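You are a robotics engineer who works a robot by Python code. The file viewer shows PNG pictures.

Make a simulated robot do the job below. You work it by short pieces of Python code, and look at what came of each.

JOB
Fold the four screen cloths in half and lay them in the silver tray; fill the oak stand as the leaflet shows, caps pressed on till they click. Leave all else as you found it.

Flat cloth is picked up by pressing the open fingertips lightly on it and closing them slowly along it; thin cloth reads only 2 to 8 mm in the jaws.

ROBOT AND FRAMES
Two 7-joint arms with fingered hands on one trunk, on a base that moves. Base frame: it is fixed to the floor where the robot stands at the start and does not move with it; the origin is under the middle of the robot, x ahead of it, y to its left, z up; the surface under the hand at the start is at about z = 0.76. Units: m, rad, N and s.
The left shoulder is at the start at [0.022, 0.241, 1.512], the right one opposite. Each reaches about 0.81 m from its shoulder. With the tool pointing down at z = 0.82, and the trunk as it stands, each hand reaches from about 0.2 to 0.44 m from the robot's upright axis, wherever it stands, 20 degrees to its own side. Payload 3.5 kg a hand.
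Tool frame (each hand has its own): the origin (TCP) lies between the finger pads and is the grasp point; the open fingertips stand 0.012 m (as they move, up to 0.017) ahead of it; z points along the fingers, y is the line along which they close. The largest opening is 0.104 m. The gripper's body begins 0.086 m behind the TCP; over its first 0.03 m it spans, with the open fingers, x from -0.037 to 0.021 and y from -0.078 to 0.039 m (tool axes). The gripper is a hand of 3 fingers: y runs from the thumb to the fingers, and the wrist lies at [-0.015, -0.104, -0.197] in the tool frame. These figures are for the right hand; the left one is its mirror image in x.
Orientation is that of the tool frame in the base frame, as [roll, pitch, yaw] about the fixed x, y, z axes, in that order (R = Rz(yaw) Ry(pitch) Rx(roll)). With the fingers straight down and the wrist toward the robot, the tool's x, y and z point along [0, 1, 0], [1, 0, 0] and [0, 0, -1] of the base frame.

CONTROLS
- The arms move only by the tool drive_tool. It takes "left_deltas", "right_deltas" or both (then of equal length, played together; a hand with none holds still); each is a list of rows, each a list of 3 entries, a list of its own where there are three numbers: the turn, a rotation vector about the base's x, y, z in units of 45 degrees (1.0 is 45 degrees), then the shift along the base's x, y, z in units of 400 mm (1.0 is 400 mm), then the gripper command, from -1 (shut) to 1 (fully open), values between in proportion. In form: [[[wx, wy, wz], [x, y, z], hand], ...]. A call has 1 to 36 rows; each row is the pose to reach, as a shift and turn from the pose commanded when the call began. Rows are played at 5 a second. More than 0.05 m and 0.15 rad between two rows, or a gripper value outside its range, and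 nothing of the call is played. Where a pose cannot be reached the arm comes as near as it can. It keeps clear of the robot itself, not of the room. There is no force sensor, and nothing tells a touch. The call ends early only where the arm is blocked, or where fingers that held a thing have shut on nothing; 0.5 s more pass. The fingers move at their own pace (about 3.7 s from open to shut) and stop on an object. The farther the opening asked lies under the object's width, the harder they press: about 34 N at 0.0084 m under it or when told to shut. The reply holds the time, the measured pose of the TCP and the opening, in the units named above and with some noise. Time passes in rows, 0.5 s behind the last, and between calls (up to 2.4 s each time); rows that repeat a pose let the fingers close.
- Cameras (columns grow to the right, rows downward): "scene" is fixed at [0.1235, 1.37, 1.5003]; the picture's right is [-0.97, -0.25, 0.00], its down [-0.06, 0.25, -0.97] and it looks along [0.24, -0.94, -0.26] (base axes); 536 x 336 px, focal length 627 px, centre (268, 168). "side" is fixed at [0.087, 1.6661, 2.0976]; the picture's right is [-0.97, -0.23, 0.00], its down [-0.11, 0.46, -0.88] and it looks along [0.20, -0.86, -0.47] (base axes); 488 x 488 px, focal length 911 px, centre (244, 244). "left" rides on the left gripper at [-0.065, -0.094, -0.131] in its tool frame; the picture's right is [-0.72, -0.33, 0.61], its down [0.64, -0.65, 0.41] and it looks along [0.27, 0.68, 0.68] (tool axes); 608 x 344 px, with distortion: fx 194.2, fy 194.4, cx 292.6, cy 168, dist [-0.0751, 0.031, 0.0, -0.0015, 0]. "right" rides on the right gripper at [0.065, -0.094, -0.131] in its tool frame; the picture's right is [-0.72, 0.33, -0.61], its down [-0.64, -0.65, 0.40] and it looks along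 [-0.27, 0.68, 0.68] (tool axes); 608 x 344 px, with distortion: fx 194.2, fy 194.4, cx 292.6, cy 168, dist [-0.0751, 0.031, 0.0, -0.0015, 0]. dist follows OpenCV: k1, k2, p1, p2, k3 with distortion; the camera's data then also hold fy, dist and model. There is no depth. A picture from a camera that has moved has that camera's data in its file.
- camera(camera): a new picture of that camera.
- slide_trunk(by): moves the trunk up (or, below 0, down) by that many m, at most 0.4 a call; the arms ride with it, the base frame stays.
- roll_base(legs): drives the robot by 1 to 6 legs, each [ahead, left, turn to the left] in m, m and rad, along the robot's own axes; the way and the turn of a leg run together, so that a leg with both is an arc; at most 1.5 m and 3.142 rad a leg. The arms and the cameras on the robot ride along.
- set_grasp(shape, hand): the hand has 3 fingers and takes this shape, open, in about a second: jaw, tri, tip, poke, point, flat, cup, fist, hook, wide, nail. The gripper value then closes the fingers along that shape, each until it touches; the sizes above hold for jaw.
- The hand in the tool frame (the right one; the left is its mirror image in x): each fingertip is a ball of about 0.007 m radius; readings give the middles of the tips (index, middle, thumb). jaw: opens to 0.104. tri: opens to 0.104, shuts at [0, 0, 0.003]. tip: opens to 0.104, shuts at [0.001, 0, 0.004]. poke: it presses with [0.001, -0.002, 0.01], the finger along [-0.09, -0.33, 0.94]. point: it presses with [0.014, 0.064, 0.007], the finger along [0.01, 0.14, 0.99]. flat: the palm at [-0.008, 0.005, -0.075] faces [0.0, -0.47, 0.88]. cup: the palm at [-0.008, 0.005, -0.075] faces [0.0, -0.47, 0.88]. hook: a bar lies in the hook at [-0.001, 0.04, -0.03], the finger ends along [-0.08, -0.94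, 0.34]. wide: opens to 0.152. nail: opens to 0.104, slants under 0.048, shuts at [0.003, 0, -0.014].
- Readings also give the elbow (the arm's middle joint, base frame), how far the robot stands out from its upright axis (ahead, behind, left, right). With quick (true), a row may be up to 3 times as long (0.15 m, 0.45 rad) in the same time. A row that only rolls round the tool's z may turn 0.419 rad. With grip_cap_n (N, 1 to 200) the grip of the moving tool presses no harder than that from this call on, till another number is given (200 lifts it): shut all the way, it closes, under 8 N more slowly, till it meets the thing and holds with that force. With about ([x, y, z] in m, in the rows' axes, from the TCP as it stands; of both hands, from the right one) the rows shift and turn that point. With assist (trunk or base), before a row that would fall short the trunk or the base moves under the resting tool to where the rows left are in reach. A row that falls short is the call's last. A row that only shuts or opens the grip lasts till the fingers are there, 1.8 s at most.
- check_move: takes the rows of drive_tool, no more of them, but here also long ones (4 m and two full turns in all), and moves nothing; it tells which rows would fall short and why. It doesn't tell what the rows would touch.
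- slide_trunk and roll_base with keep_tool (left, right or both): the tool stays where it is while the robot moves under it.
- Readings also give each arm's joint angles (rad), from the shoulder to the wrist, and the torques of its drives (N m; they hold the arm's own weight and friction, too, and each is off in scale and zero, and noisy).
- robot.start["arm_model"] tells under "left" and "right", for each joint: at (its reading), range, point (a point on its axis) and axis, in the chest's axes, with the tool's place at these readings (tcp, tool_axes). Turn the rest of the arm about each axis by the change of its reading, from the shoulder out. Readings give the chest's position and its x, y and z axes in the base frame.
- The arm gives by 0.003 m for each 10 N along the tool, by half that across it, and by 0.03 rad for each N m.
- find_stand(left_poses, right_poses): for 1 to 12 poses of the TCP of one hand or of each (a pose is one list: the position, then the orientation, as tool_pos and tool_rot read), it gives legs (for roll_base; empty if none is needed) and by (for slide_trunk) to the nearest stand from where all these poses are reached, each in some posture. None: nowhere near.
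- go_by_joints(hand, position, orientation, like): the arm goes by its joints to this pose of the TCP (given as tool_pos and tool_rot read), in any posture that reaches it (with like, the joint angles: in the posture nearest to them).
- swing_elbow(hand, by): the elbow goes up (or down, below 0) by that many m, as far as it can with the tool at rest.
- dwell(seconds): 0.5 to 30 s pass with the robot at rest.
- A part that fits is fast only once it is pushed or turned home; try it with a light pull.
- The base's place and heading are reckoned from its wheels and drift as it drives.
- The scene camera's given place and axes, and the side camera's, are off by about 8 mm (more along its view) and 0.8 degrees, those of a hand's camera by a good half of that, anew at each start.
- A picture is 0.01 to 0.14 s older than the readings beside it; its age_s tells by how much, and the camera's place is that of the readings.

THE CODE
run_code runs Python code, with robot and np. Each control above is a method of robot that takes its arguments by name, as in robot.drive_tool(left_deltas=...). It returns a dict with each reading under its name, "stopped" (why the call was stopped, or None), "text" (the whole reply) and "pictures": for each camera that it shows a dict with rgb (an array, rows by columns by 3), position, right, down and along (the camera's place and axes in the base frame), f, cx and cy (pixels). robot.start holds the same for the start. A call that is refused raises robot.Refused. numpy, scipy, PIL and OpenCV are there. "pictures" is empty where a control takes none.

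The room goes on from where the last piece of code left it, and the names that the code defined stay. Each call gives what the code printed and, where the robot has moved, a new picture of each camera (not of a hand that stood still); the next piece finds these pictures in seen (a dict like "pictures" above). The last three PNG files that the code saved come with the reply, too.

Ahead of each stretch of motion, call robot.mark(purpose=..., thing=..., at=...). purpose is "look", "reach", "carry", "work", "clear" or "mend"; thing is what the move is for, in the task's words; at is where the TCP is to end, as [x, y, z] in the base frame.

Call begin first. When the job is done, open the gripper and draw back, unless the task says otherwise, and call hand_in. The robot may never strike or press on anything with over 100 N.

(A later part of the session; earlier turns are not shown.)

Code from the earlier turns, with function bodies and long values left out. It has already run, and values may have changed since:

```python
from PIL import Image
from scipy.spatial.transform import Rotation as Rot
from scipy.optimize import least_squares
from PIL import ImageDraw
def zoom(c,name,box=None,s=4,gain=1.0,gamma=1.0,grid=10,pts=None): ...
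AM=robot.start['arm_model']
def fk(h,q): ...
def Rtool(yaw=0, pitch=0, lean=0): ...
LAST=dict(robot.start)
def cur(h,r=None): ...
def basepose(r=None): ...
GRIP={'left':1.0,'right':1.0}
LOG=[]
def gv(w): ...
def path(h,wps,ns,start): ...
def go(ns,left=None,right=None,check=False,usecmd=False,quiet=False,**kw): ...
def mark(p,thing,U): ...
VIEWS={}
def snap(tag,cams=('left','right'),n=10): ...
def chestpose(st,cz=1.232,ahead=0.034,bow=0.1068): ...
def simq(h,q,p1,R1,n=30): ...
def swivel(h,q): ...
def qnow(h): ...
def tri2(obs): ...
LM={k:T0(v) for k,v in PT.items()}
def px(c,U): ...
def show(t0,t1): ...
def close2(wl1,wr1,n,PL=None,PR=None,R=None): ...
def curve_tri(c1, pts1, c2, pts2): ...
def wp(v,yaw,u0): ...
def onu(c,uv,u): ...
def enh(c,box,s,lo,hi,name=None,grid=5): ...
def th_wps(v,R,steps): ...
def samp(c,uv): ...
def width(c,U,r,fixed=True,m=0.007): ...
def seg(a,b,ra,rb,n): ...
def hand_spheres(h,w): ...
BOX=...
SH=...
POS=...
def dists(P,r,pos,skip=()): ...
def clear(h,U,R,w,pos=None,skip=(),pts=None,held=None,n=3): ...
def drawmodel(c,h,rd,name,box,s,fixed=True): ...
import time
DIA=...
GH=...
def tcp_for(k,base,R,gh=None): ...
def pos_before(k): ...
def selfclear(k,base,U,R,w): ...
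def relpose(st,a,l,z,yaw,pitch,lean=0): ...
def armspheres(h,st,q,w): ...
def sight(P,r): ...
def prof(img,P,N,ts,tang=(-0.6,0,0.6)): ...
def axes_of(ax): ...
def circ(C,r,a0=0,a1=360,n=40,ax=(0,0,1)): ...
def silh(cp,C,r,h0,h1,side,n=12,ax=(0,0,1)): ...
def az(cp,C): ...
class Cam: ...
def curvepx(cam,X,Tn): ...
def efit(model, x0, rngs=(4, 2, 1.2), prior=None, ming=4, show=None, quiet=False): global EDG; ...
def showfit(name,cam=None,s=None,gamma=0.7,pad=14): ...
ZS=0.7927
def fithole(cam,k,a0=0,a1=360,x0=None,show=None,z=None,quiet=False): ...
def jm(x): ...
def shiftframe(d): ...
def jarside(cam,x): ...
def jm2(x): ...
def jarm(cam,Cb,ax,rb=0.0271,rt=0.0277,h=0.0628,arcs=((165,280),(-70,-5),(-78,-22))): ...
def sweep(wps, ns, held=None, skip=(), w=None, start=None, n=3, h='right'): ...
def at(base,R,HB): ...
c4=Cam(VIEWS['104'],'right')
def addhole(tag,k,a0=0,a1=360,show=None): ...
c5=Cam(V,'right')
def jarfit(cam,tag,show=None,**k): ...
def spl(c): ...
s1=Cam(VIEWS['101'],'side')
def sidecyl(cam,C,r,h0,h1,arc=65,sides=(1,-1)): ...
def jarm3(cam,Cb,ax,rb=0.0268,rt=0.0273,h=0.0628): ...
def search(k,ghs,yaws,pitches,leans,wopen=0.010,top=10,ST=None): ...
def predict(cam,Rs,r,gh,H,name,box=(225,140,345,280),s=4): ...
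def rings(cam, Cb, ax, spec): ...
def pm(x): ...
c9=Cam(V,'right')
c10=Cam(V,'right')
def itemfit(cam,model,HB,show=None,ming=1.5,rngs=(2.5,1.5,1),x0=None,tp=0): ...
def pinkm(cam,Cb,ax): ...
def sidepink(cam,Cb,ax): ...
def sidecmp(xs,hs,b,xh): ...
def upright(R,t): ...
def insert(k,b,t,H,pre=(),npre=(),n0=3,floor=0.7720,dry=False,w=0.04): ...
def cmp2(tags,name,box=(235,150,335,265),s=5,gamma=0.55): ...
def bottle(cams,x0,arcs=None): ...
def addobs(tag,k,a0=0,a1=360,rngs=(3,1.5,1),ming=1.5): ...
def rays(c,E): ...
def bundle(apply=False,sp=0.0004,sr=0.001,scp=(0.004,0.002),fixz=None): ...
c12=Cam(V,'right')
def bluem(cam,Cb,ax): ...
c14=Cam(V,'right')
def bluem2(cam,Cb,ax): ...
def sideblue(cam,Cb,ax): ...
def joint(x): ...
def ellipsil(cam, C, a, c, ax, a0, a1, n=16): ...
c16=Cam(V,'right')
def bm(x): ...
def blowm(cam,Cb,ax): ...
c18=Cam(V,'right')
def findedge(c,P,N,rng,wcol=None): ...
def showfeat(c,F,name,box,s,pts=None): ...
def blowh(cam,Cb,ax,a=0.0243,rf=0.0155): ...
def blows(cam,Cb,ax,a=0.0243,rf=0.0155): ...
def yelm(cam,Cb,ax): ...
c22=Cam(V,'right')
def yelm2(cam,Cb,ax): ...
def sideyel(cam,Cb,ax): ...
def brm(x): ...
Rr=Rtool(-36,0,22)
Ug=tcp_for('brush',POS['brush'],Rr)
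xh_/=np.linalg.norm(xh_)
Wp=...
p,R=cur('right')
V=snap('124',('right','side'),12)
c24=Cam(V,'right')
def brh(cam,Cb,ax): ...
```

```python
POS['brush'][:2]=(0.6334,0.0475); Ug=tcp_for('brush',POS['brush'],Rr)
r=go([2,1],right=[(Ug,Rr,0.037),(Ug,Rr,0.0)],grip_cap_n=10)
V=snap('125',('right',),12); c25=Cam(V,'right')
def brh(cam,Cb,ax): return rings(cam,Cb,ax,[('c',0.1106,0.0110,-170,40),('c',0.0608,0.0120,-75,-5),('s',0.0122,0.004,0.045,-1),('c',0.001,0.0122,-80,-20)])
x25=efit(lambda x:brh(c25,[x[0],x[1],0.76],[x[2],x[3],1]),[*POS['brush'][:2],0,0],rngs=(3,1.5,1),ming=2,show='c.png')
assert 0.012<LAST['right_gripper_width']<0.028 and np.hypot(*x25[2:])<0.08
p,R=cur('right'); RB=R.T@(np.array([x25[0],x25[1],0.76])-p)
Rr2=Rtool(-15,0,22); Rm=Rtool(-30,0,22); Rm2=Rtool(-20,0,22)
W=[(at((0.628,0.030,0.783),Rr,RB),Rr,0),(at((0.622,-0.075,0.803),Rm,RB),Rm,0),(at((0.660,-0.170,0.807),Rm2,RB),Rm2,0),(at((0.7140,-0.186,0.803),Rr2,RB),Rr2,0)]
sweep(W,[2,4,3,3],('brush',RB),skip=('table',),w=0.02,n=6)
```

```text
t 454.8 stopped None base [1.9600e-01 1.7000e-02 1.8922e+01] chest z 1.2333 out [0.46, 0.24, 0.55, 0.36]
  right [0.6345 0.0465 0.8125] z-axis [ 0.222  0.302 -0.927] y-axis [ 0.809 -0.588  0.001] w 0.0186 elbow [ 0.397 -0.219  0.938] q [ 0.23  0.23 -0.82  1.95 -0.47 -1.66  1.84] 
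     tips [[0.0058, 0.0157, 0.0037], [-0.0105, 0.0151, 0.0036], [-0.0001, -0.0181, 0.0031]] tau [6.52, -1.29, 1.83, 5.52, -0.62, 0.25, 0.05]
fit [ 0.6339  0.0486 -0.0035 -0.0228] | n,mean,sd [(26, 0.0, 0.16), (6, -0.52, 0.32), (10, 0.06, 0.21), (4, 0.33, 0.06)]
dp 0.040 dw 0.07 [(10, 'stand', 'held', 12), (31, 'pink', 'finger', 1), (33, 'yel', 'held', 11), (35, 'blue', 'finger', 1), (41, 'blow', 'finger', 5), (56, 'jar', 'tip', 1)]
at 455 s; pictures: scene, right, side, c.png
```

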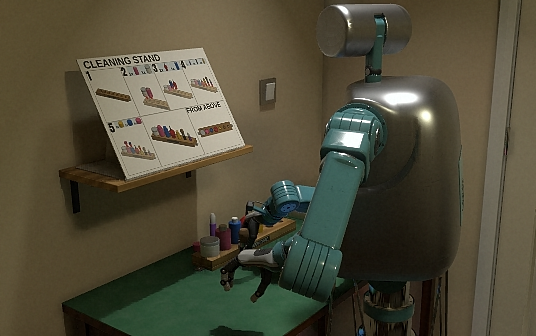

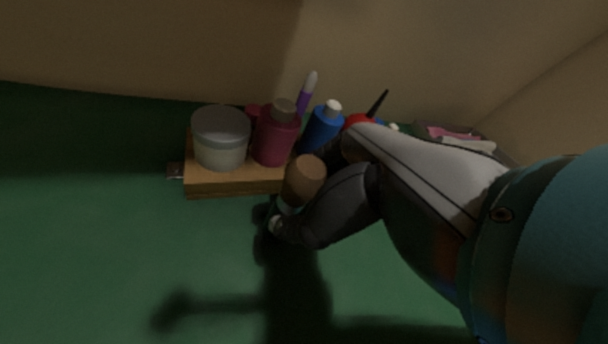

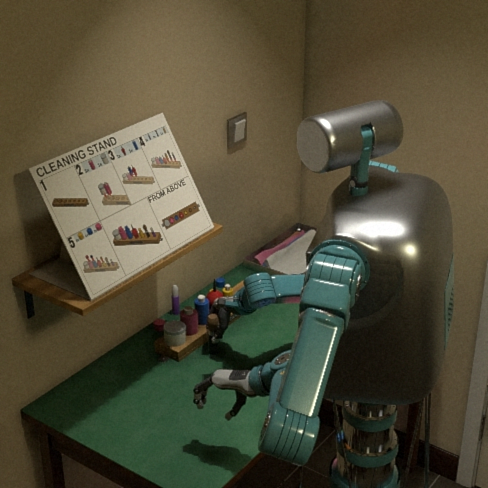

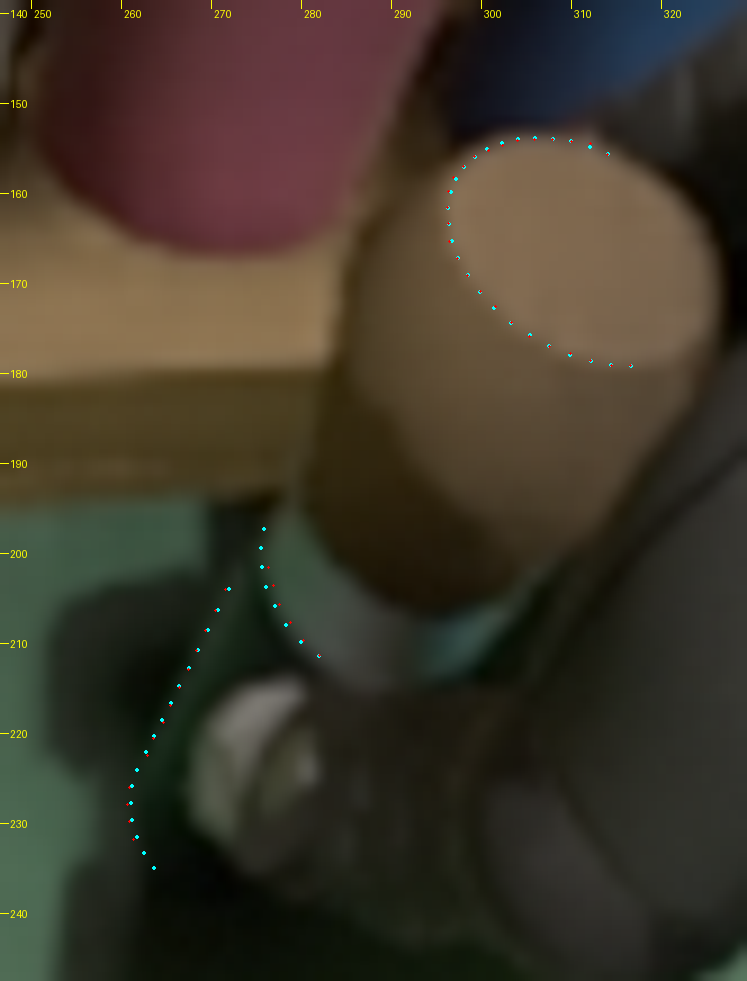

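```python
W=[(at((0.631,0.042,0.779),Rr,RB),Rr,0),(at((0.623,-0.070,0.803),Rm,RB),Rm,0),(at((0.652,-0.168,0.807),Rm2,RB),Rm2,0),(at((0.697,-0.196,0.803),Rr2,RB),Rr2,0)]
sweep(W,[2,4,3,3],('brush',RB),skip=('table',),w=0.02,n=4)
mark('carry','brush to hole 6 of the oak stand',at((0.7165,-0.183,0.772),Rr2,RB))
r=go([2,4,3,3],right=W,usecmd=True)
V=snap('126',('right','side','scene'),24); c26=Cam(V,'right'); s26=Cam(V,'side'); sc26=Cam(V,'scene')
def brh2(cam,Cb,ax): return rings(cam,Cb,ax,[('c',0.1106,0.0110,-170,40),('c',0.0608,0.0118,-75,-5),('s',0.0122,0.004,0.045,-1),('c',0.001,0.0122,-80,15)])
p,R=cur('right'); b0=p+R@RB
b26,t26=itemfit(c26,brh2,RB,'a.png',x0=[b0[0],b0[1],0.005,-0.022],rngs=(3,2,1))
xh=efit(lambda x:[(c26,*circ([x[0],x[1],ZS],x[2],-20,180,40))],[*LM['h6'][:2],0.0136],rngs=(2,1.5,1),ming=1.2,show='c.png')
def sidebr(cam,Cb,ax): return rings(cam,Cb,ax,[('c',0.1106,0.0108,110,250),('c',0.002,0.0126,-65,65),('s',0.0126,0.004,0.035,-1),('s',0.0126,0.004,0.03,1)])
xj=efit(lambda x:brh2(c26,x[:3],[x[3],x[4],1])+sidebr(s26,x[:3],[x[3],x[4],1])+sidebr(sc26,x[:3],[x[3],x[4],1]),[*b26,*t26],rngs=(1.5,1,1),ming=2); showfit('b.png',s26)
```

```text
dp 0.039 dw 0.07 [(10, 'stand', 'held', 12), (28, 'pink', 'finger', 1), (36, 'blue', 'finger', 1), (41, 'blow', 'finger', 5)]
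t 457.8 stopped None base [1.9600e-01 1.7000e-02 1.8922e+01] chest z 1.2328 out [0.44, 0.24, 0.55, 0.6]
  right [ 0.6981 -0.1984  0.8566] z-axis [ 0.094  0.361 -0.928] y-axis [ 0.965 -0.263 -0.005] w 0.0183 elbow [ 0.416 -0.464  1.134] q [-0.25  1.28 -0.24  2.17  0.28 -0.85  1.77] 
     tips [[0.0049, 0.0144, 0.004], [-0.0109, 0.0151, 0.0028], [-0.0001, -0.0181, 0.0031]] tau [4.12, 7.53, 6.17, 3.27, -0.53, 0.21, 0.12]
fit [ 0.6956 -0.1973  0.0173 -0.0118] | n,mean,sd [(26, 0.01, 0.24), (8, -0.08, 0.58), (10, 0.06, 0.69), (9, 0.08, 0.12)]
  bottom-expected mm [-0.76 -0.57] tilt deg [ 1.  -0.7] z 0.8041
fit [ 0.7165 -0.1826  0.0135] | n,mean,sd [(40, -0.01, 0.17)]
fit [ 0.6958 -0.1971  0.8045  0.0128 -0.0122] | n,mean,sd [(26, -0.04, 0.3), (8, -0.1, 0.68), (9, 0.16, 0.81), (10, 0.11, 0.21), (17, 0.05, 0.13), (16, -0.12, 0.23), (10, 0.54, 0.09), (10, -0.69, 0.12), (17, -0.13, 0.07), (16, -0.32, 0.64), (10, -0.07, 0.11), (10, -0.41, 0.15)]
at 458 s; pictures: scene, right, side, a.png, c.png, b.png
```

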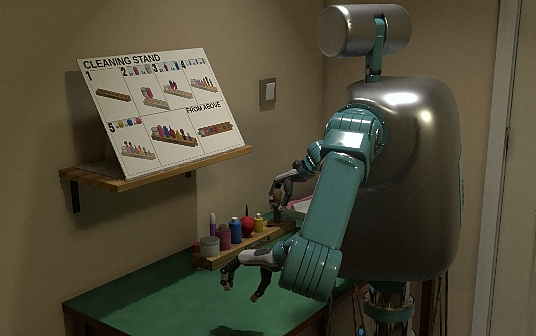

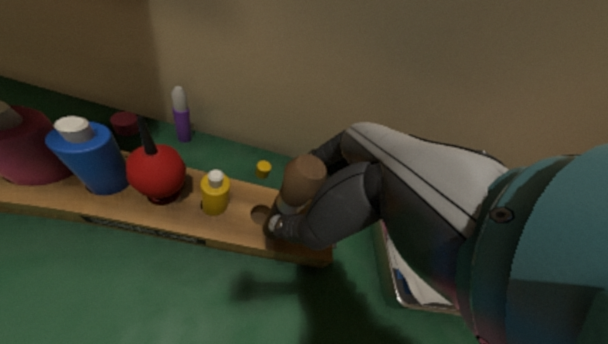

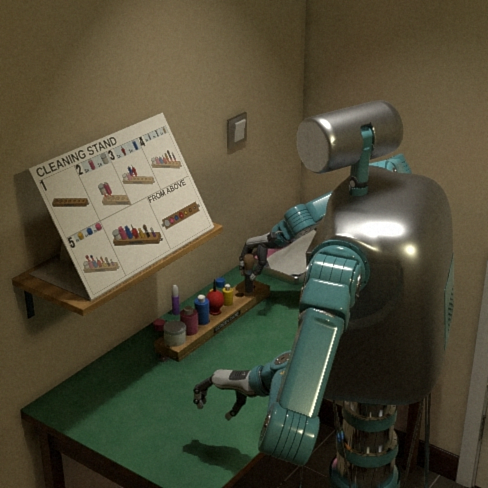

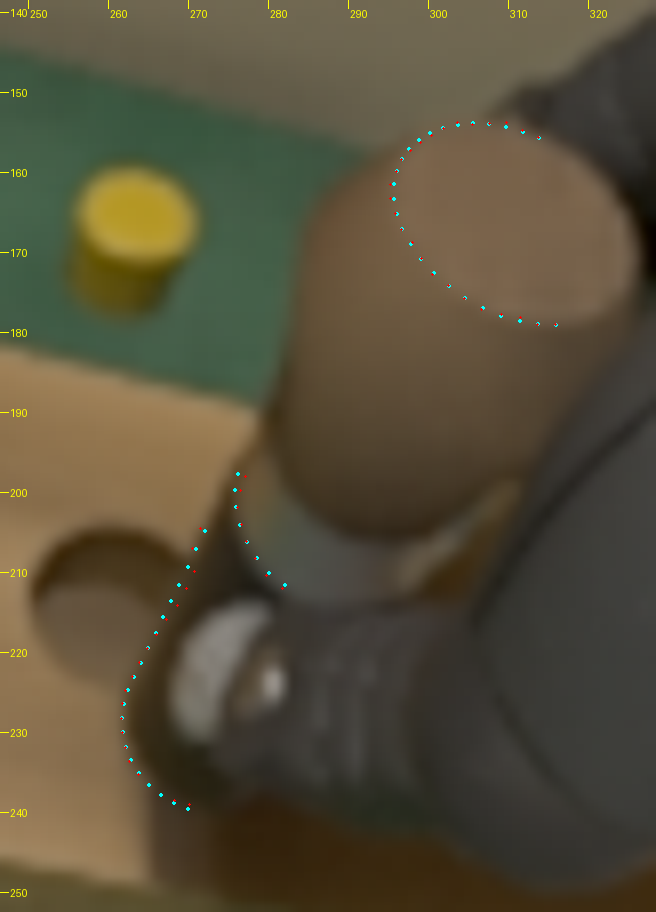

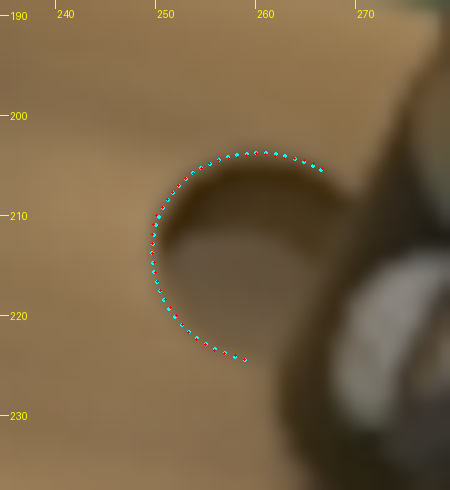

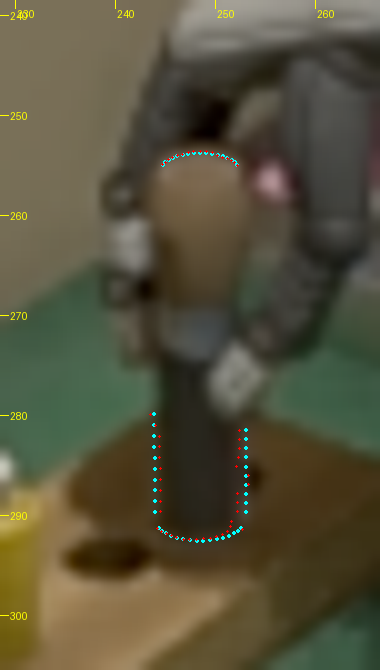

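```python
RB2,Rr3=insert('brush',np.array([0.6958,-0.1971,0.8042]),np.array([0.014,-0.012]),(0.7165,-0.1827),w=0.02,n0=2)
V=snap('127',('right','side'),12); c27=Cam(V,'right')
cmp2(('126','127'),'a.png',box=(235,140,335,255)); zoom(V['side'],'b.png',(175,255,265,345),9,gamma=0.55)
```

```text
dp 0.013 dw 0.01 [(28, 'yel', 'held', 8), (64, 'capY', 'held', 6), (73, 'blow', 'held', 6), (83, 'capB', 'finger', 8)]
t 459.7 stopped None base [1.9600e-01 1.7000e-02 1.8922e+01] chest z 1.2328 out [0.47, 0.24, 0.55, 0.58]
  right [ 0.7181 -0.1829  0.8236] z-axis [ 0.105  0.355 -0.929] y-axis [ 0.965 -0.262  0.009] w 0.0183 elbow [ 0.415 -0.44   1.081] q [-0.07  1.1  -0.37  2.04  0.24 -0.86  1.63] 
     tips [[0.0049, 0.0144, 0.004], [-0.0109, 0.0151, 0.0028], [-0.0001, -0.0181, 0.0031]] tau [4.76, 7.37, 5.92, 3.44, -0.5, 0.49, 0.08]
at 460 s; pictures: scene, right, side, a.png, b.png
```

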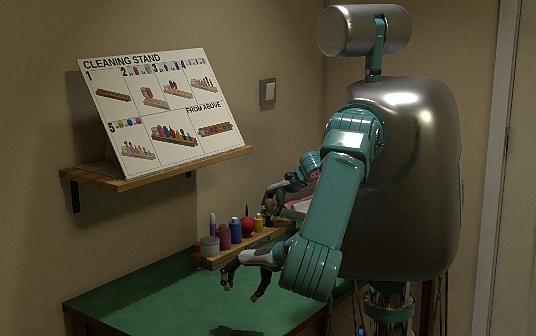

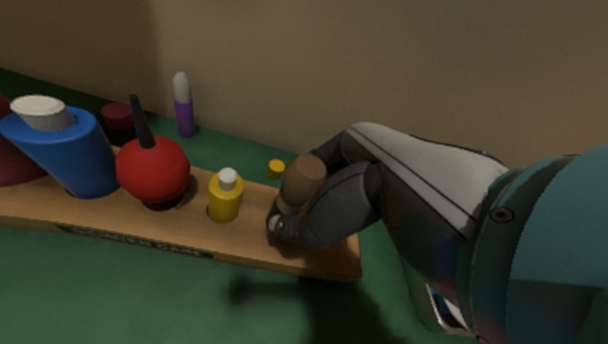

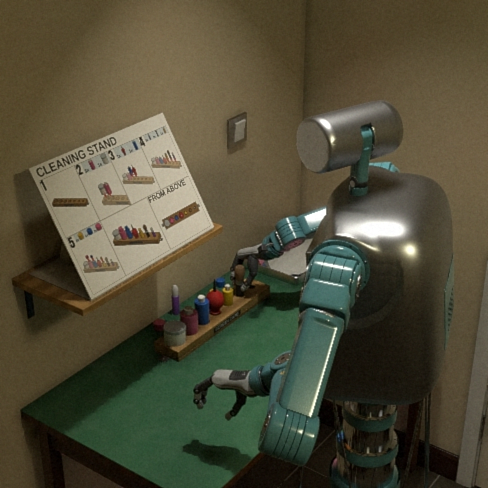

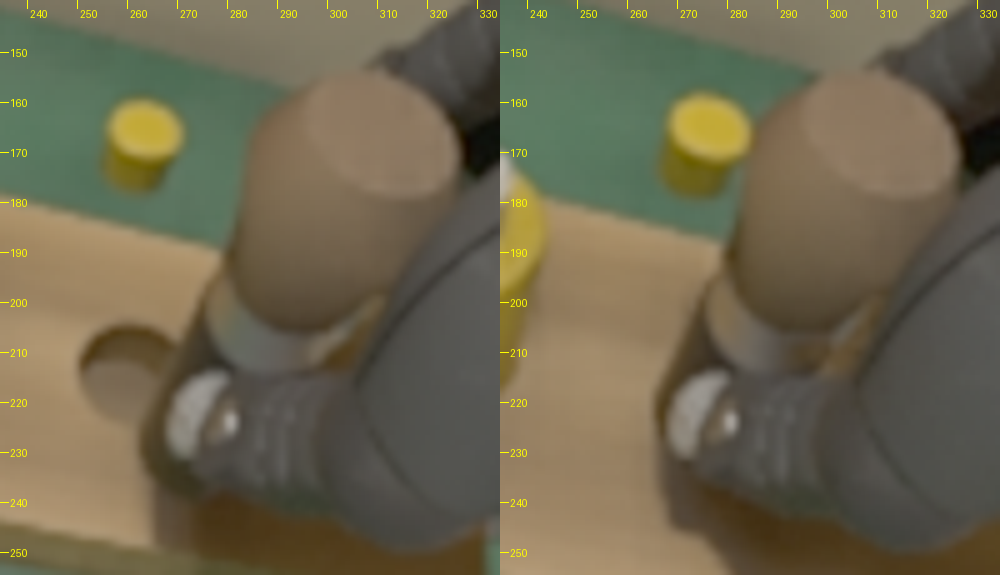

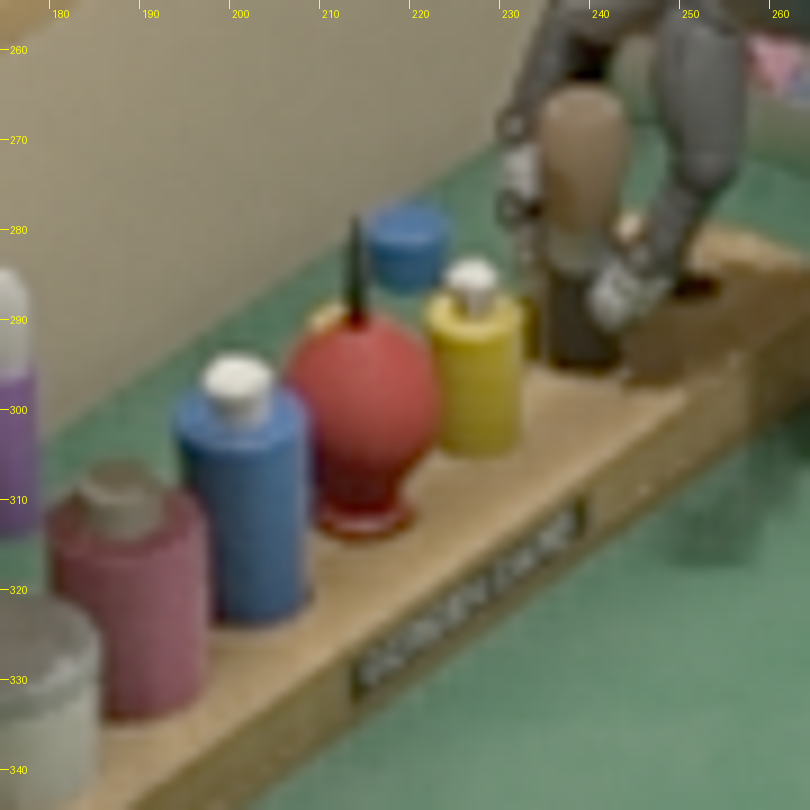

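```python
POS['brush']=np.array([0.7165,-0.1828,0.7717])
def penm(x):
    u,v,r,hh=x; C=[u,v,0.76]; Z=(0,0,1); out=[]
    for c in (c4,c14,c18,c22,c26,s1): out+=rings(c,C,Z,[('c',0.001,r,-65,65),('s',r,0.006,0.05,-1),('s',r,0.006,0.05,1),('c',hh,r*0.95,-55,55)])
    return out+rings(c12,C,Z,[('c',0.001,r,-65,65),('s',r,0.006,0.04,-1),('s',r,0.006,0.04,1)])
xn=efit(penm,[0.832,-0.043,0.0102,0.06],rngs=(4,2,1),ming=2); showfit('a.png',c18,pad=30); showfit('b.png',c12,pad=40)
# the foot of the wall
def wl(x):
    out=[]
    for c,v0,v1 in ((c4,-0.11,-0.06),(c4,-0.02,0.02),(c5,0.07,0.3),(c26,-0.17,-0.07),(c12,-0.02,0.05)):
        vs=np.linspace(v0,v1,12); out.append((c,np.stack([x[0]+x[1]*vs,vs,0.76+0*vs],1),np.tile([0,1.,0],(12,1))))
    return out
xw=efit(wl,[0.862,0],rngs=(4,2,1),ming=2)
E=[(0.865,0.013,0.98),(0.865,0.037,0.98),(0.85,0.013,0.98),(0.85,0.037,0.98),(0.635,0,1.08),(0.635,0,1.1),(0.865,0,1.08),(0.68,0.025,1.068)]
zoom(c10.raw,'c.png',(280,0,480,120),5,gamma=0.5,pts=c10.pj(np.array(E[:4])))
```

```text
fit [ 0.8318 -0.0402  0.0104  0.0588] | n,mean,sd [(16, -0.01, 0.1), (10, -0.26, 0.17), (9, -0.35, 0.31), (13, 0.08, 0.3), (16, 0.05, 0.26), (10, -0.23, 0.09), (10, -0.03, 0.13), (12, -0.17, 0.25), (16, 0.12, 0.36), (10, -0.35, 0.29), (10, 0.09, 0.12), (13, 0.18, 0.3), (16, -0.08, 0.17), (10, -0.12, 0.16), (9, -0.04, 0.31), (13, 0.12, 0.33), (16, 0.03, 0.1), (10, -0.11, 0.18), (9, 0.05, 0.25), (13, -0.15, 0.21), (16, -0.48, 0.26), (10, 0.58, 0.11), (10, 0.43, 0.33), (12, -0.24, 0.23), (16, -0.3, 0.23), (10, 0.08, 0.11), (9, 0.25, 0.16)]
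fit [8.574e-01 7.000e-04] | n,mean,sd [(6, -0.05, 0.09), (8, -0.12, 0.35), (12, 0.15, 0.17), (12, 0.03, 0.11), (12, 0.04, 0.12)]
at 460 s; pictures: a.png, b.png, c.png
```

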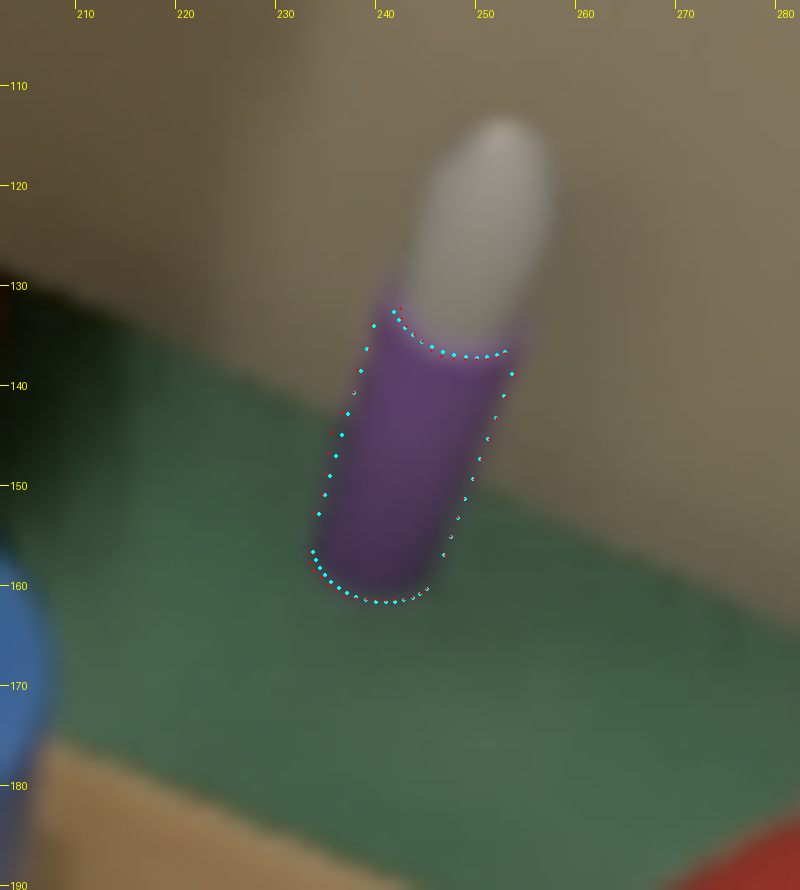

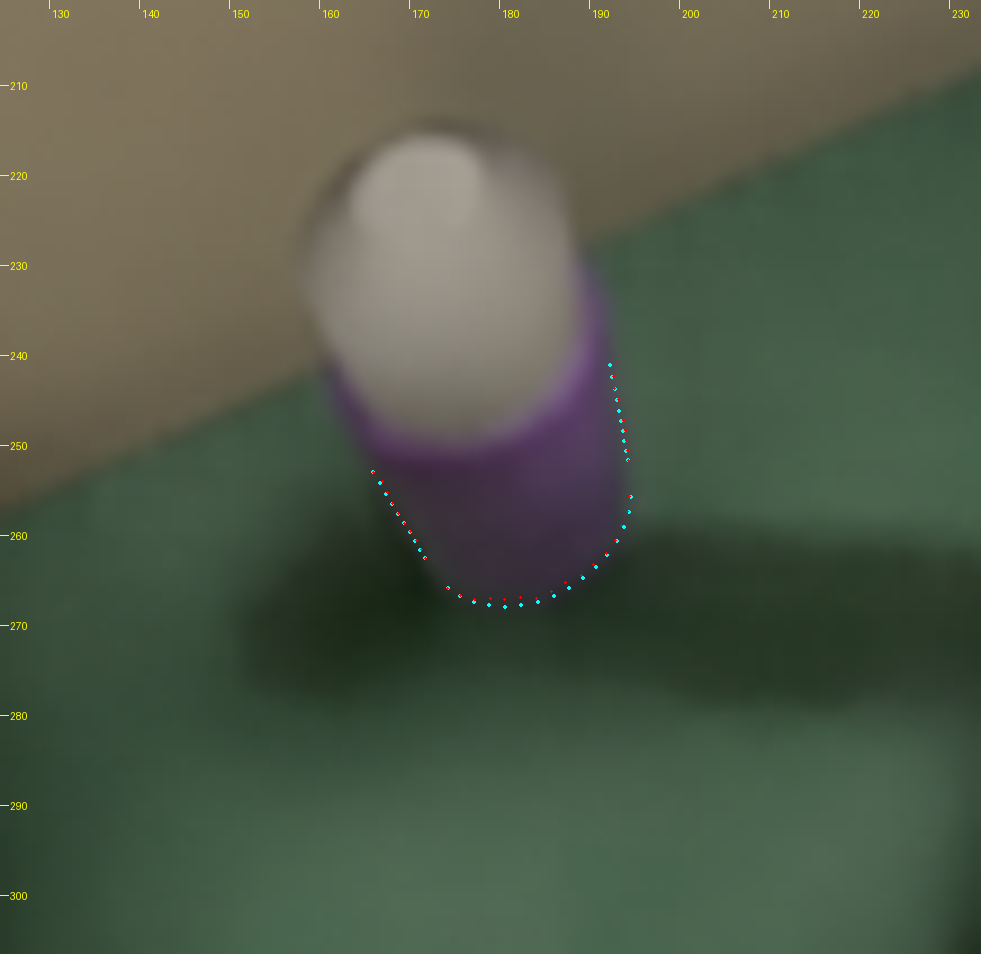

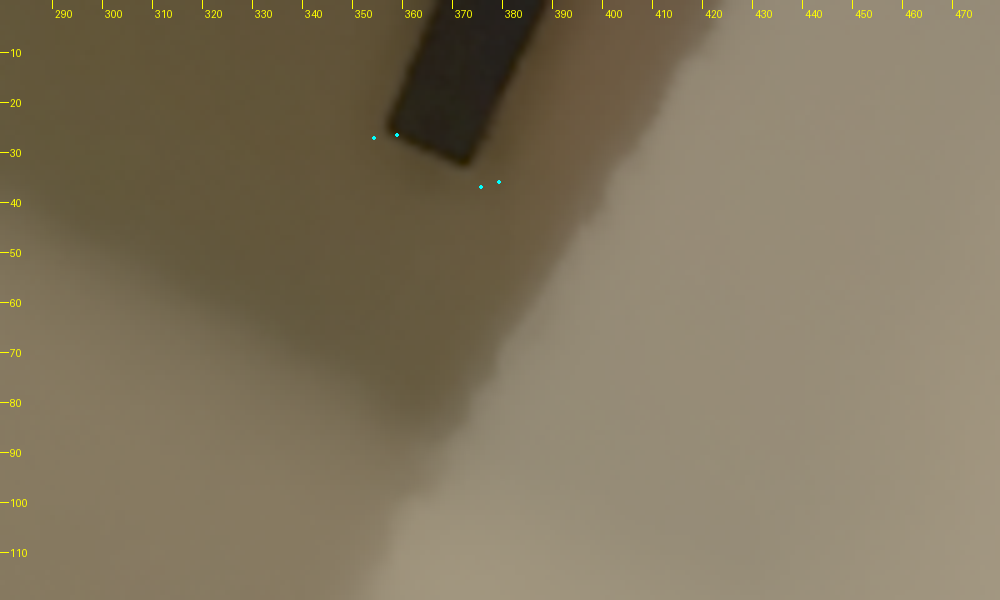

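```python
POS['pen'][:2]=(0.8320,-0.0402); SH['pen']=[(0,0.059,0.0104),(0.059,0.092,0.0085)]; GH['pen']=0.046; DIA['pen']=0.0206
BOX['brk2']=((0.853,0.013,0.98),(0.865,0.037,1.08))
bp=basepose()
def armfor(st,U,R,sw=40,q0=None,cz=1.2333):
    o,Rb=chestpose(st,cz=cz); lo,hi=np.array(AM['right']['range']).T; p_=Rb.T@(np.array(U)-o); R_=Rb.T@R
    def f(q):
        pp,RR,_,_=fk('right',q); return np.r_[(pp-p_)*10,Rot.from_matrix(RR@R_.T).as_rotvec()*3,(swivel('right',q)-sw)*0.001]
    s=least_squares(f,np.array([0.5,0.4,-0.5,1.5,-0.2,-1.5,1.8]) if q0 is None else q0,bounds=(lo+0.03,hi-0.03)); q=s.x
    return q,np.linalg.norm(s.fun[:3])/10,fk('right',q)[2]@Rb.T+o
for lean in (22,28,34):
    for yaw in (-90,-82,-74):
        R=Rtool(yaw,0,lean); U=tcp_for('pen',POS['pen'],R); q,e,pts=armfor(bp,U,R,30)
        print(lean,yaw,clear('right',U,R,0.036,skip=('pen',),pts=pts,n=3),clear('right',U+[0,0,0.02],R,0.036,skip=('pen',),pts=pts+[0,0,0.02],n=1),q.round(2),'%.4f'%e)
```

```text
22 -90 [(-2, 'wall', 'cam'), (10, 'brk2', 'cam'), (22, 'brk1', 'fore')] [(-2, 'wall', 'cam')] [ 0.86  0.05 -0.62  0.89 -0.27 -1.74  2.42] 0.0000
22 -82 [(11, 'wall', 'cam'), (17, 'brk2', 'cam'), (33, 'brk1', 'fore')] [(8, 'brk2', 'cam')] [ 0.78  0.1  -0.61  1.04 -0.29 -1.7   2.3 ] 0.0000
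22 -74 [(8, 'wall', 'tip'), (25, 'brk2', 'cam'), (31, 'blue', 'wrist')] [(8, 'wall', 'tip')] [ 0.72  0.15 -0.6   1.16 -0.3  -1.65  2.17] 0.0000
28 -90 [(14, 'wall', 'cam'), (18, 'brk2', 'cam'), (28, 'blue', 'palm')] [(10, 'brk2', 'cam')] [ 0.8   0.07 -0.64  0.98 -0.34 -1.72  2.49] 0.0000
28 -82 [(12, 'wall', 'tip'), (23, 'blue', 'wrist'), (27, 'brk2', 'cam')] [(12, 'wall', 'tip')] [ 0.72  0.12 -0.63  1.12 -0.36 -1.67  2.37] 0.0000
28 -74 [(9, 'wall', 'tip'), (19, 'blue', 'wrist'), (31, 'blow', 'palm')] [(9, 'wall', 'tip')] [ 0.66  0.17 -0.61  1.24 -0.36 -1.6   2.25] 0.0000
34 -90 [(16, 'wall', 'tip'), (16, 'blue', 'palm'), (20, 'blow', 'palm')] [(16, 'wall', 'tip')] [ 0.74  0.08 -0.66  1.04 -0.41 -1.69  2.57] 0.0000
34 -82 [(10, 'blue', 'wrist'), (13, 'wall', 'tip'), (21, 'blow', 'palm')] [(13, 'wall', 'tip')] [ 0.67  0.13 -0.64  1.18 -0.43 -1.63  2.45] 0.0000
34 -74 [(7, 'blue', 'wrist'), (9, 'wall', 'tip'), (21, 'blow', 'palm')] [(9, 'wall', 'tip')] [ 0.6   0.18 -0.61  1.29 -0.43 -1.55  2.33] 0.0000
at 460 s; pictures: none, as the robot has not moved
```

```python
def drawhand(tag,cname,name,s=7,pad=12):
    cam=Cam(VIEWS[tag],cname); rd=cam.raw['read']; p,R=cur('right',rd); A,lab=hand_spheres('right',rd['right_gripper_width']); P=A[:,:3]@R.T+p; px=cam.pj(P)
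    box=(int(px[:,0].min()-pad-8),int(px[:,1].min()-pad-14),int(px[:,0].max()+pad+14),int(px[:,1].max()+pad)); zoom(cam.raw,name,box,s,gamma=0.55)
    im=Image.open(name); d=ImageDraw.Draw(im); f=cam.raw['f']
    for (u,v),X,r,l in zip(px,P,A[:,3],lab):
        if l in('cam','wrist'):
            rr=r*f/np.linalg.norm(X-cam.pos())*s; x,y=(u+0.5-box[0])*s,(v+0.5-box[1])*s; d.ellipse([x-rr,y-rr,x+rr,y+rr],outline=(255,255,0))
    im.save(name)
drawhand('112','side','a.png'); drawhand('115','side','b.png'); drawhand('126','scene','c.png')
```

```text
at 460 s; pictures: a.png, b.png, c.png
```

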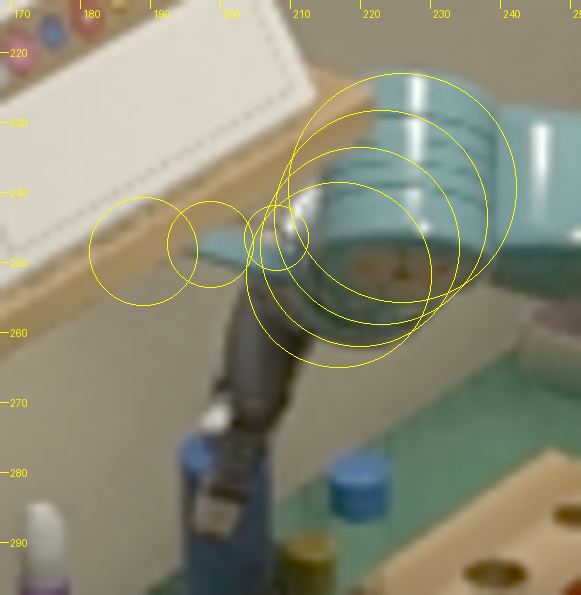

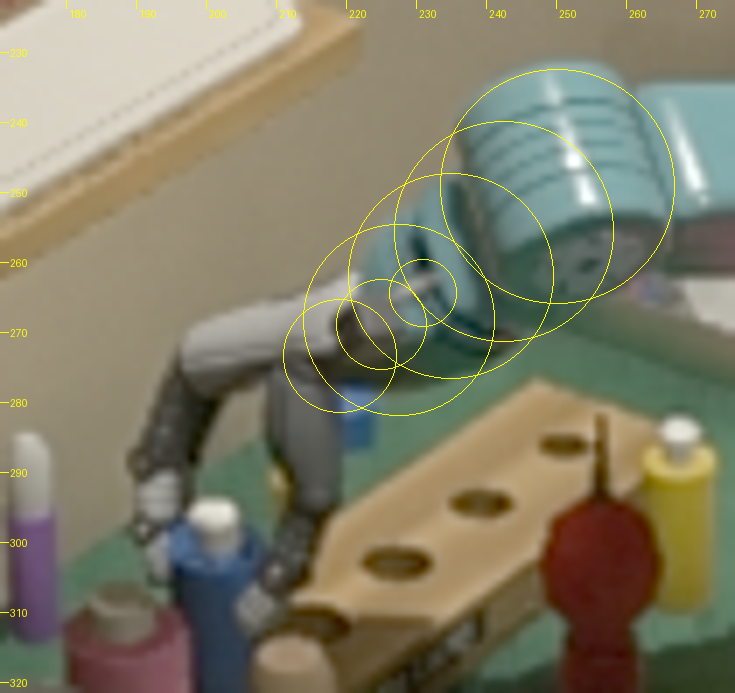

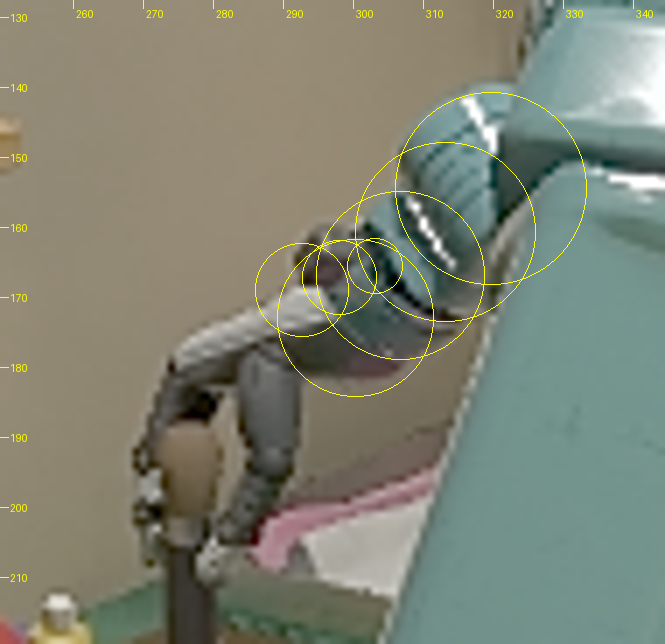

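```python
_hs0=hand_spheres
def hand_spheres(h,w):
    A,lab=_hs0(h,w); A=A.copy(); lab=list(lab); iw=[i for i,l in enumerate(lab) if l=='wrist'][-1]; A[iw,3]=0.048
    ex=[(0.068,-0.102,-0.139,0.019)]+[((x+xm)/2,0.036+0.29*w,-0.037,0.0105) for x,xm in ((0.006,0.012),(-0.011,-0.014))]
    ex=np.array(ex); ex[:,0]*=(-1 if h=='left' else 1)
    return np.vstack([A,ex]),lab+['cam','finger','finger']
def optpath(start,end,mids,ns,ws,w0,held=None,skip=(),tgt=0.018,soft={},lam=1.0):
    # mids: (u,v,z,yaw,lean) guesses; ws: openings at the mids and at the end; soft: obstacle -> smaller clearance wanted
    g0=GRIP['right']; GRIP['right']=gv(w0); sk=tuple(skip)+((held[0],) if held else ())
    def wps(x): return [(m[:3],Rtool(m[3]*500,0,m[4]*500),w) for m,w in zip(x.reshape(-1,5),ws)]+[(np.array(end[0]),end[1],ws[-1])]
    HS={}
    def f(x):
        rows,e,g,dp,dw,(P,Rs,G)=path('right',wps(x),ns,start); PP=[];rr=[]
        for p,R,g in zip(P,Rs,G):
            w=round((g+1)/2*0.104,4)
            if w not in HS: HS[w]=hand_spheres('right',w)[0]
            A=HS[w]; X=A[:,:3]@R.T+p; r_=A[:,3]
            if held:
                b=p+R@held[1]; Q=np.array([[b[0]+r*np.cos(a),b[1]+r*np.sin(a),b[2]+z] for z0,z1,r in SH[held[0]] for z in (z0,z1) for a in np.arange(0,6.28,0.7)]); X=np.vstack([X,Q]); r_=np.r_[r_,np.zeros(len(Q))]
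            PP.append(X); rr.append(r_)
        D=dists(np.vstack(PP),np.concatenate(rr),POS,sk); res=[]
        for k,d in D.items(): res.append(np.maximum(soft.get(k,tgt)-d.reshape(len(P),-1).min(1),0)*8)
        Pa=np.vstack([start[0],P]); Wr=np.array([[0,0,0]]+[Rot.from_matrix(R@start[1].T).as_rotvec() for R in Rs])
        res+=[lam*np.diff(Pa,axis=0).ravel(),lam*1.5*np.diff(Pa,2,axis=0).ravel(),lam*0.3*np.diff(Wr,axis=0).ravel(),np.maximum(np.linalg.norm(np.diff(Wr,axis=0),axis=1)-0.14,0)*20]
        return np.concatenate(res)
    x0=np.array([[*m[:3],m[3]/500,m[4]/500] for m in mids]).ravel()
    s=least_squares(f,x0,diff_step=1e-4,max_nfev=40); W=wps(s.x)
    print([(*m[:3].round(3).tolist(),round(m[3]*500),round(m[4]*500)) for m in s.x.reshape(-1,5)])
    sweep(W,ns,held,skip=skip,start=start,n=7); GRIP['right']=g0; return W
def armcheck(W,ns,start=None,q=None,sw=None,st=None):
    rows,e,g,dp,dw,(P,Rs,G)=path('right',W,ns,start or cur('right')); st=basepose() if st is None else st; best={}; q=qnow('right') if q is None else q; Q=[]
    for p,R in zip(P,Rs):
      for sw_ in ((30,55) if sw is None else sw):
        q_,e_,pts=armfor(st,p,R,sw_,q); E=np.array(seg(pts[5],pts[3],0.04,0.06,7)+seg(pts[3],pts[1],0.062,0.07,5)); q=q_; Q.append(np.r_[q_,e_])
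        for k,d in dists(E[:,:3],E[:,3],POS).items(): best[k]=min(best.get(k,(9,)),(round(d.min(),3),k,sw_))
    Q=np.array(Q); print('arm',sorted(best.values())[:3],'q min',Q.min(0).round(2),'max',Q.max(0).round(3))
Rn=Rtool(-85,0,30); Ug=tcp_for('pen',POS['pen'],Rn); print(Ug,clear('right',Ug,Rn,0.036,skip=('pen',),n=4))
p,R=cur('right')
t0=time.time()
Wp=optpath((p,R),(Ug+[-0.001,0,0.010],Rn),[(0.712,-0.215,0.86,-18,22),(0.77,-0.19,0.905,-45,26),(0.80,-0.08,0.885,-75,30),(0.812,-0.042,0.845,-85,30)],[3,4,4,3,3],[0.044,0.042,0.04,0.038,0.038],0.044,soft={'pen':0.008,'brush':0.008,'wall':0.013},tgt=0.02)
print(time.time()-t0); armcheck(Wp,[3,4,4,3,3])
```

```text
[ 0.83208671 -0.041397    0.81003109] [(14, 'wall', 'tip'), (21, 'blue', 'wrist'), (27, 'blow', 'palm'), (27, 'brk2', 'cam')]
[(0.723, -0.171, 0.862, -25, 24), (0.761, -0.136, 0.886, -40, 27), (0.803, -0.087, 0.867, -55, 30), (0.822, -0.051, 0.842, -68, 32)]
dp 0.018 dw 0.13 [(8, 'brush', 'tip', 2), (8, 'pen', 'tip', 14), (14, 'wall', 'tip', 16), (19, 'blow', 'palm', 13), (19, 'brk1', 'wrist', 13), (20, 'yel', 'tip', 4), (24, 'brk2', 'cam', 17)]
1.769059181213379
arm [(np.float64(0.027), 'brk1', 30), (np.float64(0.032), 'shelf', 30), (np.float64(0.057), 'leaflet', 30)] q min [-0.15  0.11 -1.04  1.14 -0.39 -1.76  0.82  0.  ] max [ 0.898  0.825  0.175  2.158  0.296 -1.002  2.665  0.   ]
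at 460 s; pictures: none, as the robot has not moved
```

```python
def optpath(start,pre,mids,post,ns,ws,w0,held=None,skip=(),tgt=0.02,soft={},lam=1.0):
    g0=GRIP['right']; GRIP['right']=gv(w0); sk=tuple(skip)+((held[0],) if held else ())
    def wps(x): return list(pre)+[(m[:3],Rtool(m[3]*500,0,m[4]*500),w) for m,w in zip(x.reshape(-1,5),ws)]+list(post)
    HS={}
    def f(x):
        rows,e,g,dp,dw,(P,Rs,G)=path('right',wps(x),ns,start); PP=[];rr=[]
        for p,R,g in zip(P,Rs,G):
            w=round((g+1)/2*0.104,4)
            if w not in HS: HS[w]=hand_spheres('right',w)[0]
            A=HS[w]; X=A[:,:3]@R.T+p; r_=A[:,3]
            if held:
                b=p+R@held[1]; Q=np.array([[b[0]+r*np.cos(a),b[1]+r*np.sin(a),b[2]+z] for z0,z1,r in SH[held[0]] for z in (z0,z1) for a in np.arange(0,6.28,0.7)]); X=np.vstack([X,Q]); r_=np.r_[r_,np.zeros(len(Q))]
            PP.append(X); rr.append(r_)
        D=dists(np.vstack(PP),np.concatenate(rr),POS,sk); res=[]
        for k,d in D.items(): res.append(np.maximum(soft.get(k,tgt)-d.reshape(len(P),-1).min(1),0)*8)
        Pa=np.vstack([start[0],P]); Wr=np.array([[0,0,0]]+[Rot.from_matrix(R@start[1].T).as_rotvec() for R in Rs])
        res+=[lam*np.diff(Pa,axis=0).ravel(),lam*1.5*np.diff(Pa,2,axis=0).ravel(),lam*0.3*np.diff(Wr,axis=0).ravel(),np.maximum(np.linalg.norm(np.diff(Wr,axis=0),axis=1)-0.14,0)*20]
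        return np.concatenate(res)
    x0=np.array([[*m[:3],m[3]/500,m[4]/500] for m in mids]).ravel()
    s=least_squares(f,x0,diff_step=1e-4,max_nfev=60); W=wps(s.x)
    print([(*m[:3].round(3).tolist(),round(m[3]*500),round(m[4]*500)) for m in s.x.reshape(-1,5)])
    sweep(W,ns,held,skip=skip,start=start,n=7); GRIP['right']=g0; return W
nsP=[2,4,3,4,2]
Wp=optpath((p,R),[(p+[-0.001,-0.006,0.028],R,0.046)],[(0.745,-0.165,0.90,-38,26),(0.79,-0.095,0.875,-60,30)],[(Ug+[-0.013,-0.001,0.027],Rtool(-83,0,30),0.038),(Ug+[-0.001,0,0.010],Rn,0.038)],nsP,[0.044,0.04],0.046,soft={'pen':0.009,'brush':0.012,'wall':0.013},tgt=0.02)
armcheck(Wp,nsP); GRIP['right']=gv(0.046); go(nsP,right=Wp,check=True); GRIP['right']=-1.0
```

```text
[(0.744, -0.137, 0.881, -39, 26), (0.807, -0.106, 0.852, -57, 30)]
dp 0.031 dw 0.14 [(6, 'brush', 'tip', 3), (8, 'pen', 'tip', 15), (14, 'wall', 'tip', 15), (15, 'brk1', 'wrist', 11), (16, 'blow', 'palm', 11), (19, 'yel', 'tip', 5), (24, 'brk2', 'cam', 15)]
arm [(np.float64(0.02), 'brk1', 55), (np.float64(0.029), 'shelf', 55), (np.float64(0.052), 'leaflet', 55)] q min [-0.18  0.11 -1.04  1.14 -0.38 -1.83  0.76  0.  ] max [ 0.898  0.824  0.23   2.165  0.373 -0.992  2.665  0.   ]
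every row is in reach
right fingertips at the last pose, as now bent (base frame): [[0.763, -0.341, 0.819], [0.749, -0.337, 0.811], [0.766, -0.307, 0.817]]
at 460 s; pictures: scene, side
```

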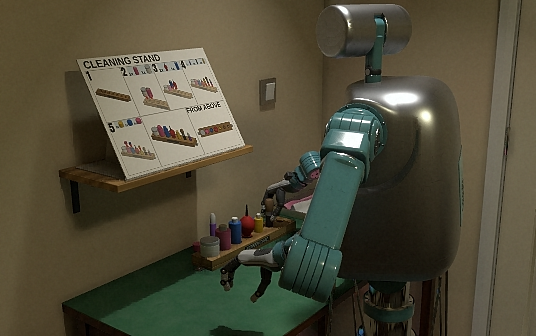

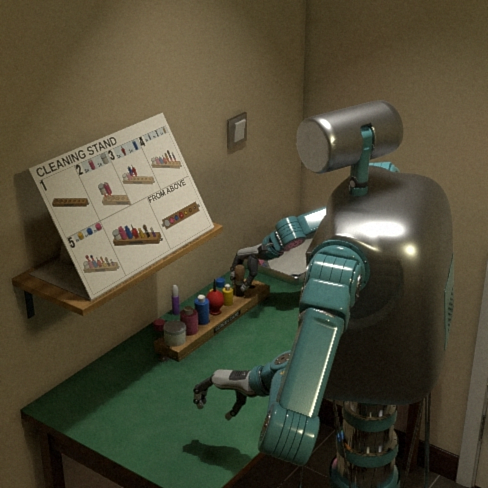

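```python
def armsim(W,ns,start=None,q=None,st=None):
    rows,e,g,dp,dw,(P,Rs,G)=path('right',W,ns,start or cur('right')); st=basepose() if st is None else st; best={}; q=qnow('right') if q is None else q; o,Rb=chestpose(st,cz=1.2333); sw=[]
    for i,(p,R) in enumerate(zip(P,Rs)):
        q=simq('right',q,Rb.T@(p-o),Rb.T@R,n=4); pts=fk('right',q)[2]@Rb.T+o; sw.append(round(swivel('right',q)))
        E=np.array(seg(pts[5],pts[3],0.042,0.06,7)+seg(pts[3],pts[1],0.062,0.07,5))
        for k,d in dists(E[:,:3],E[:,3],POS).items(): best[k]=min(best.get(k,(9,)),(round(float(d.min()),3),k,i+1))
    print('armsim',sorted(best.values())[:3],'sw',sw,'q',q.round(2),'elbow',pts[3].round(3)); return q
nsP=[3,4,3,4,2]
Wp=optpath((p,R),[(p+[-0.001,-0.004,0.042],R,0.052)],[(0.75,-0.155,0.895,-40,26),(0.80,-0.105,0.86,-60,30)],[(Ug+[-0.013,-0.001,0.022],Rtool(-83,0,30),0.040),(Ug+[-0.001,0,0.009],Rn,0.038)],nsP,[0.05,0.042],0.052,soft={'pen':0.010,'brush':0.014,'wall':0.013},tgt=0.024)
armsim(Wp,nsP)
print([(round(r['time_s']),round(swivel('right',np.array(r['right_joint angles'])))) for r in LOG[-32:] if 'right_joint angles' in r])
```

```text
[(0.758, -0.136, 0.885, -39, 25), (0.821, -0.128, 0.854, -57, 27)]
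dp 0.030 dw 0.14 [(5, 'pen', 'tip', 13), (9, 'brush', 'tip', 4), (12, 'wall', 'finger', 10), (18, 'blow', 'palm', 12), (19, 'brk1', 'wrist', 13), (24, 'brk2', 'cam', 16), (24, 'yel', 'tip', 6)]
armsim [(0.025, 'brk1', 13), (0.033, 'shelf', 12), (0.057, 'leaflet', 13)] sw [79, 81, 82, 78, 69, 60, 54, 50, 46, 43, 38, 33, 29, 27, 27, 27] q [ 0.71  0.09 -0.58  1.13 -0.42 -1.7   2.4 ] elbow [ 0.51  -0.142  0.997]
[(393, 79), (394, 63), (397, 62), (399, 53), (401, 23), (403, 27), (404, 27), (405, 27), (409, 60), (411, 60), (413, 56), (416, 49), (417, 49), (420, 36), (422, 35), (425, 52), (427, 45), (428, 45), (431, 71), (433, 70), (435, 61), (438, 53), (439, 53), (441, 89), (444, 87), (446, 68), (448, 60), (449, 60), (452, 23), (455, 23), (458, 90), (460, 79)]
at 460 s; pictures: none, as the robot has not moved
```

```python
for off,yw in (([-0.026,-0.002,0.024],-82),([-0.022,-0.002,0.02],-84)):
    nsP=[3,4,3,4]
    Wp=optpath((p,R),[(p+[-0.001,-0.004,0.042],R,0.052)],[(0.75,-0.155,0.895,-40,26),(0.80,-0.105,0.86,-60,30)],[(Ug+off,Rtool(yw,0,29),0.040)],nsP,[0.05,0.042],0.052,soft={'pen':0.014,'brush':0.014,'wall':0.016},tgt=0.024)
    armsim(Wp,nsP)
```

```text
[(0.748, -0.139, 0.887, -39, 25), (0.819, -0.107, 0.856, -58, 28)]
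dp 0.036 dw 0.14 [(9, 'brush', 'tip', 4), (11, 'pen', 'tip', 12), (13, 'blow', 'palm', 13), (14, 'wall', 'finger', 10), (15, 'brk1', 'wrist', 12), (25, 'shelf', 'wrist', 12), (26, 'stand', 'tip', 1)]
armsim [(0.021, 'brk1', 12), (0.031, 'shelf', 12), (0.053, 'leaflet', 12)] sw [79, 81, 82, 79, 71, 62, 55, 49, 45, 41, 37, 32, 29, 28] q [ 0.63  0.14 -0.6   1.35 -0.41 -1.8   2.32] elbow [ 0.497 -0.163  0.983]
[(0.757, -0.135, 0.885, -40, 22), (0.818, -0.11, 0.843, -61, 22)]
dp 0.033 dw 0.14 [(9, 'brush', 'tip', 4), (9, 'pen', 'tip', 12), (15, 'wall', 'finger', 10), (16, 'blow', 'palm', 13), (16, 'brk1', 'wrist', 12), (23, 'yel', 'tip', 6), (26, 'shelf', 'wrist', 11)]
armsim [(0.022, 'brk1', 12), (0.031, 'shelf', 11), (0.054, 'leaflet', 12)] sw [79, 81, 82, 79, 70, 60, 53, 48, 44, 41, 37, 33, 30, 29] q [ 0.67  0.14 -0.62  1.29 -0.39 -1.8   2.37] elbow [ 0.503 -0.158  0.988]
at 460 s; pictures: none, as the robot has not moved
```

```python
nsP=[3,4,4,5]
Wp=optpath((p,R),[(p+[-0.001,-0.004,0.042],R,0.052)],[(0.757,-0.135,0.885,-40,22),(0.818,-0.11,0.843,-61,22)],[(Ug+[-0.021,-0.002,0.018],Rtool(-84,0,28),0.040)],nsP,[0.05,0.042],0.052,soft={'pen':0.016,'brush':0.014,'wall':0.016},tgt=0.024)
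armsim(Wp,nsP)
```

```text
[(0.743, -0.144, 0.884, -39, 21), (0.815, -0.117, 0.841, -56, 20)]
dp 0.028 dw 0.14 [(10, 'brush', 'tip', 4), (10, 'pen', 'tip', 14), (13, 'wall', 'finger', 11), (16, 'blow', 'palm', 14), (18, 'brk1', 'wrist', 14), (24, 'yel', 'tip', 6), (26, 'shelf', 'wrist', 13)]
armsim [(0.024, 'brk1', 14), (0.031, 'shelf', 13), (0.056, 'leaflet', 14)] sw [79, 81, 82, 79, 70, 61, 55, 51, 48, 45, 43, 40, 36, 33, 30, 29] q [ 0.68  0.13 -0.62  1.27 -0.37 -1.8   2.36] elbow [ 0.505 -0.157  0.99 ]
at 460 s; pictures: none, as the robot has not moved
```

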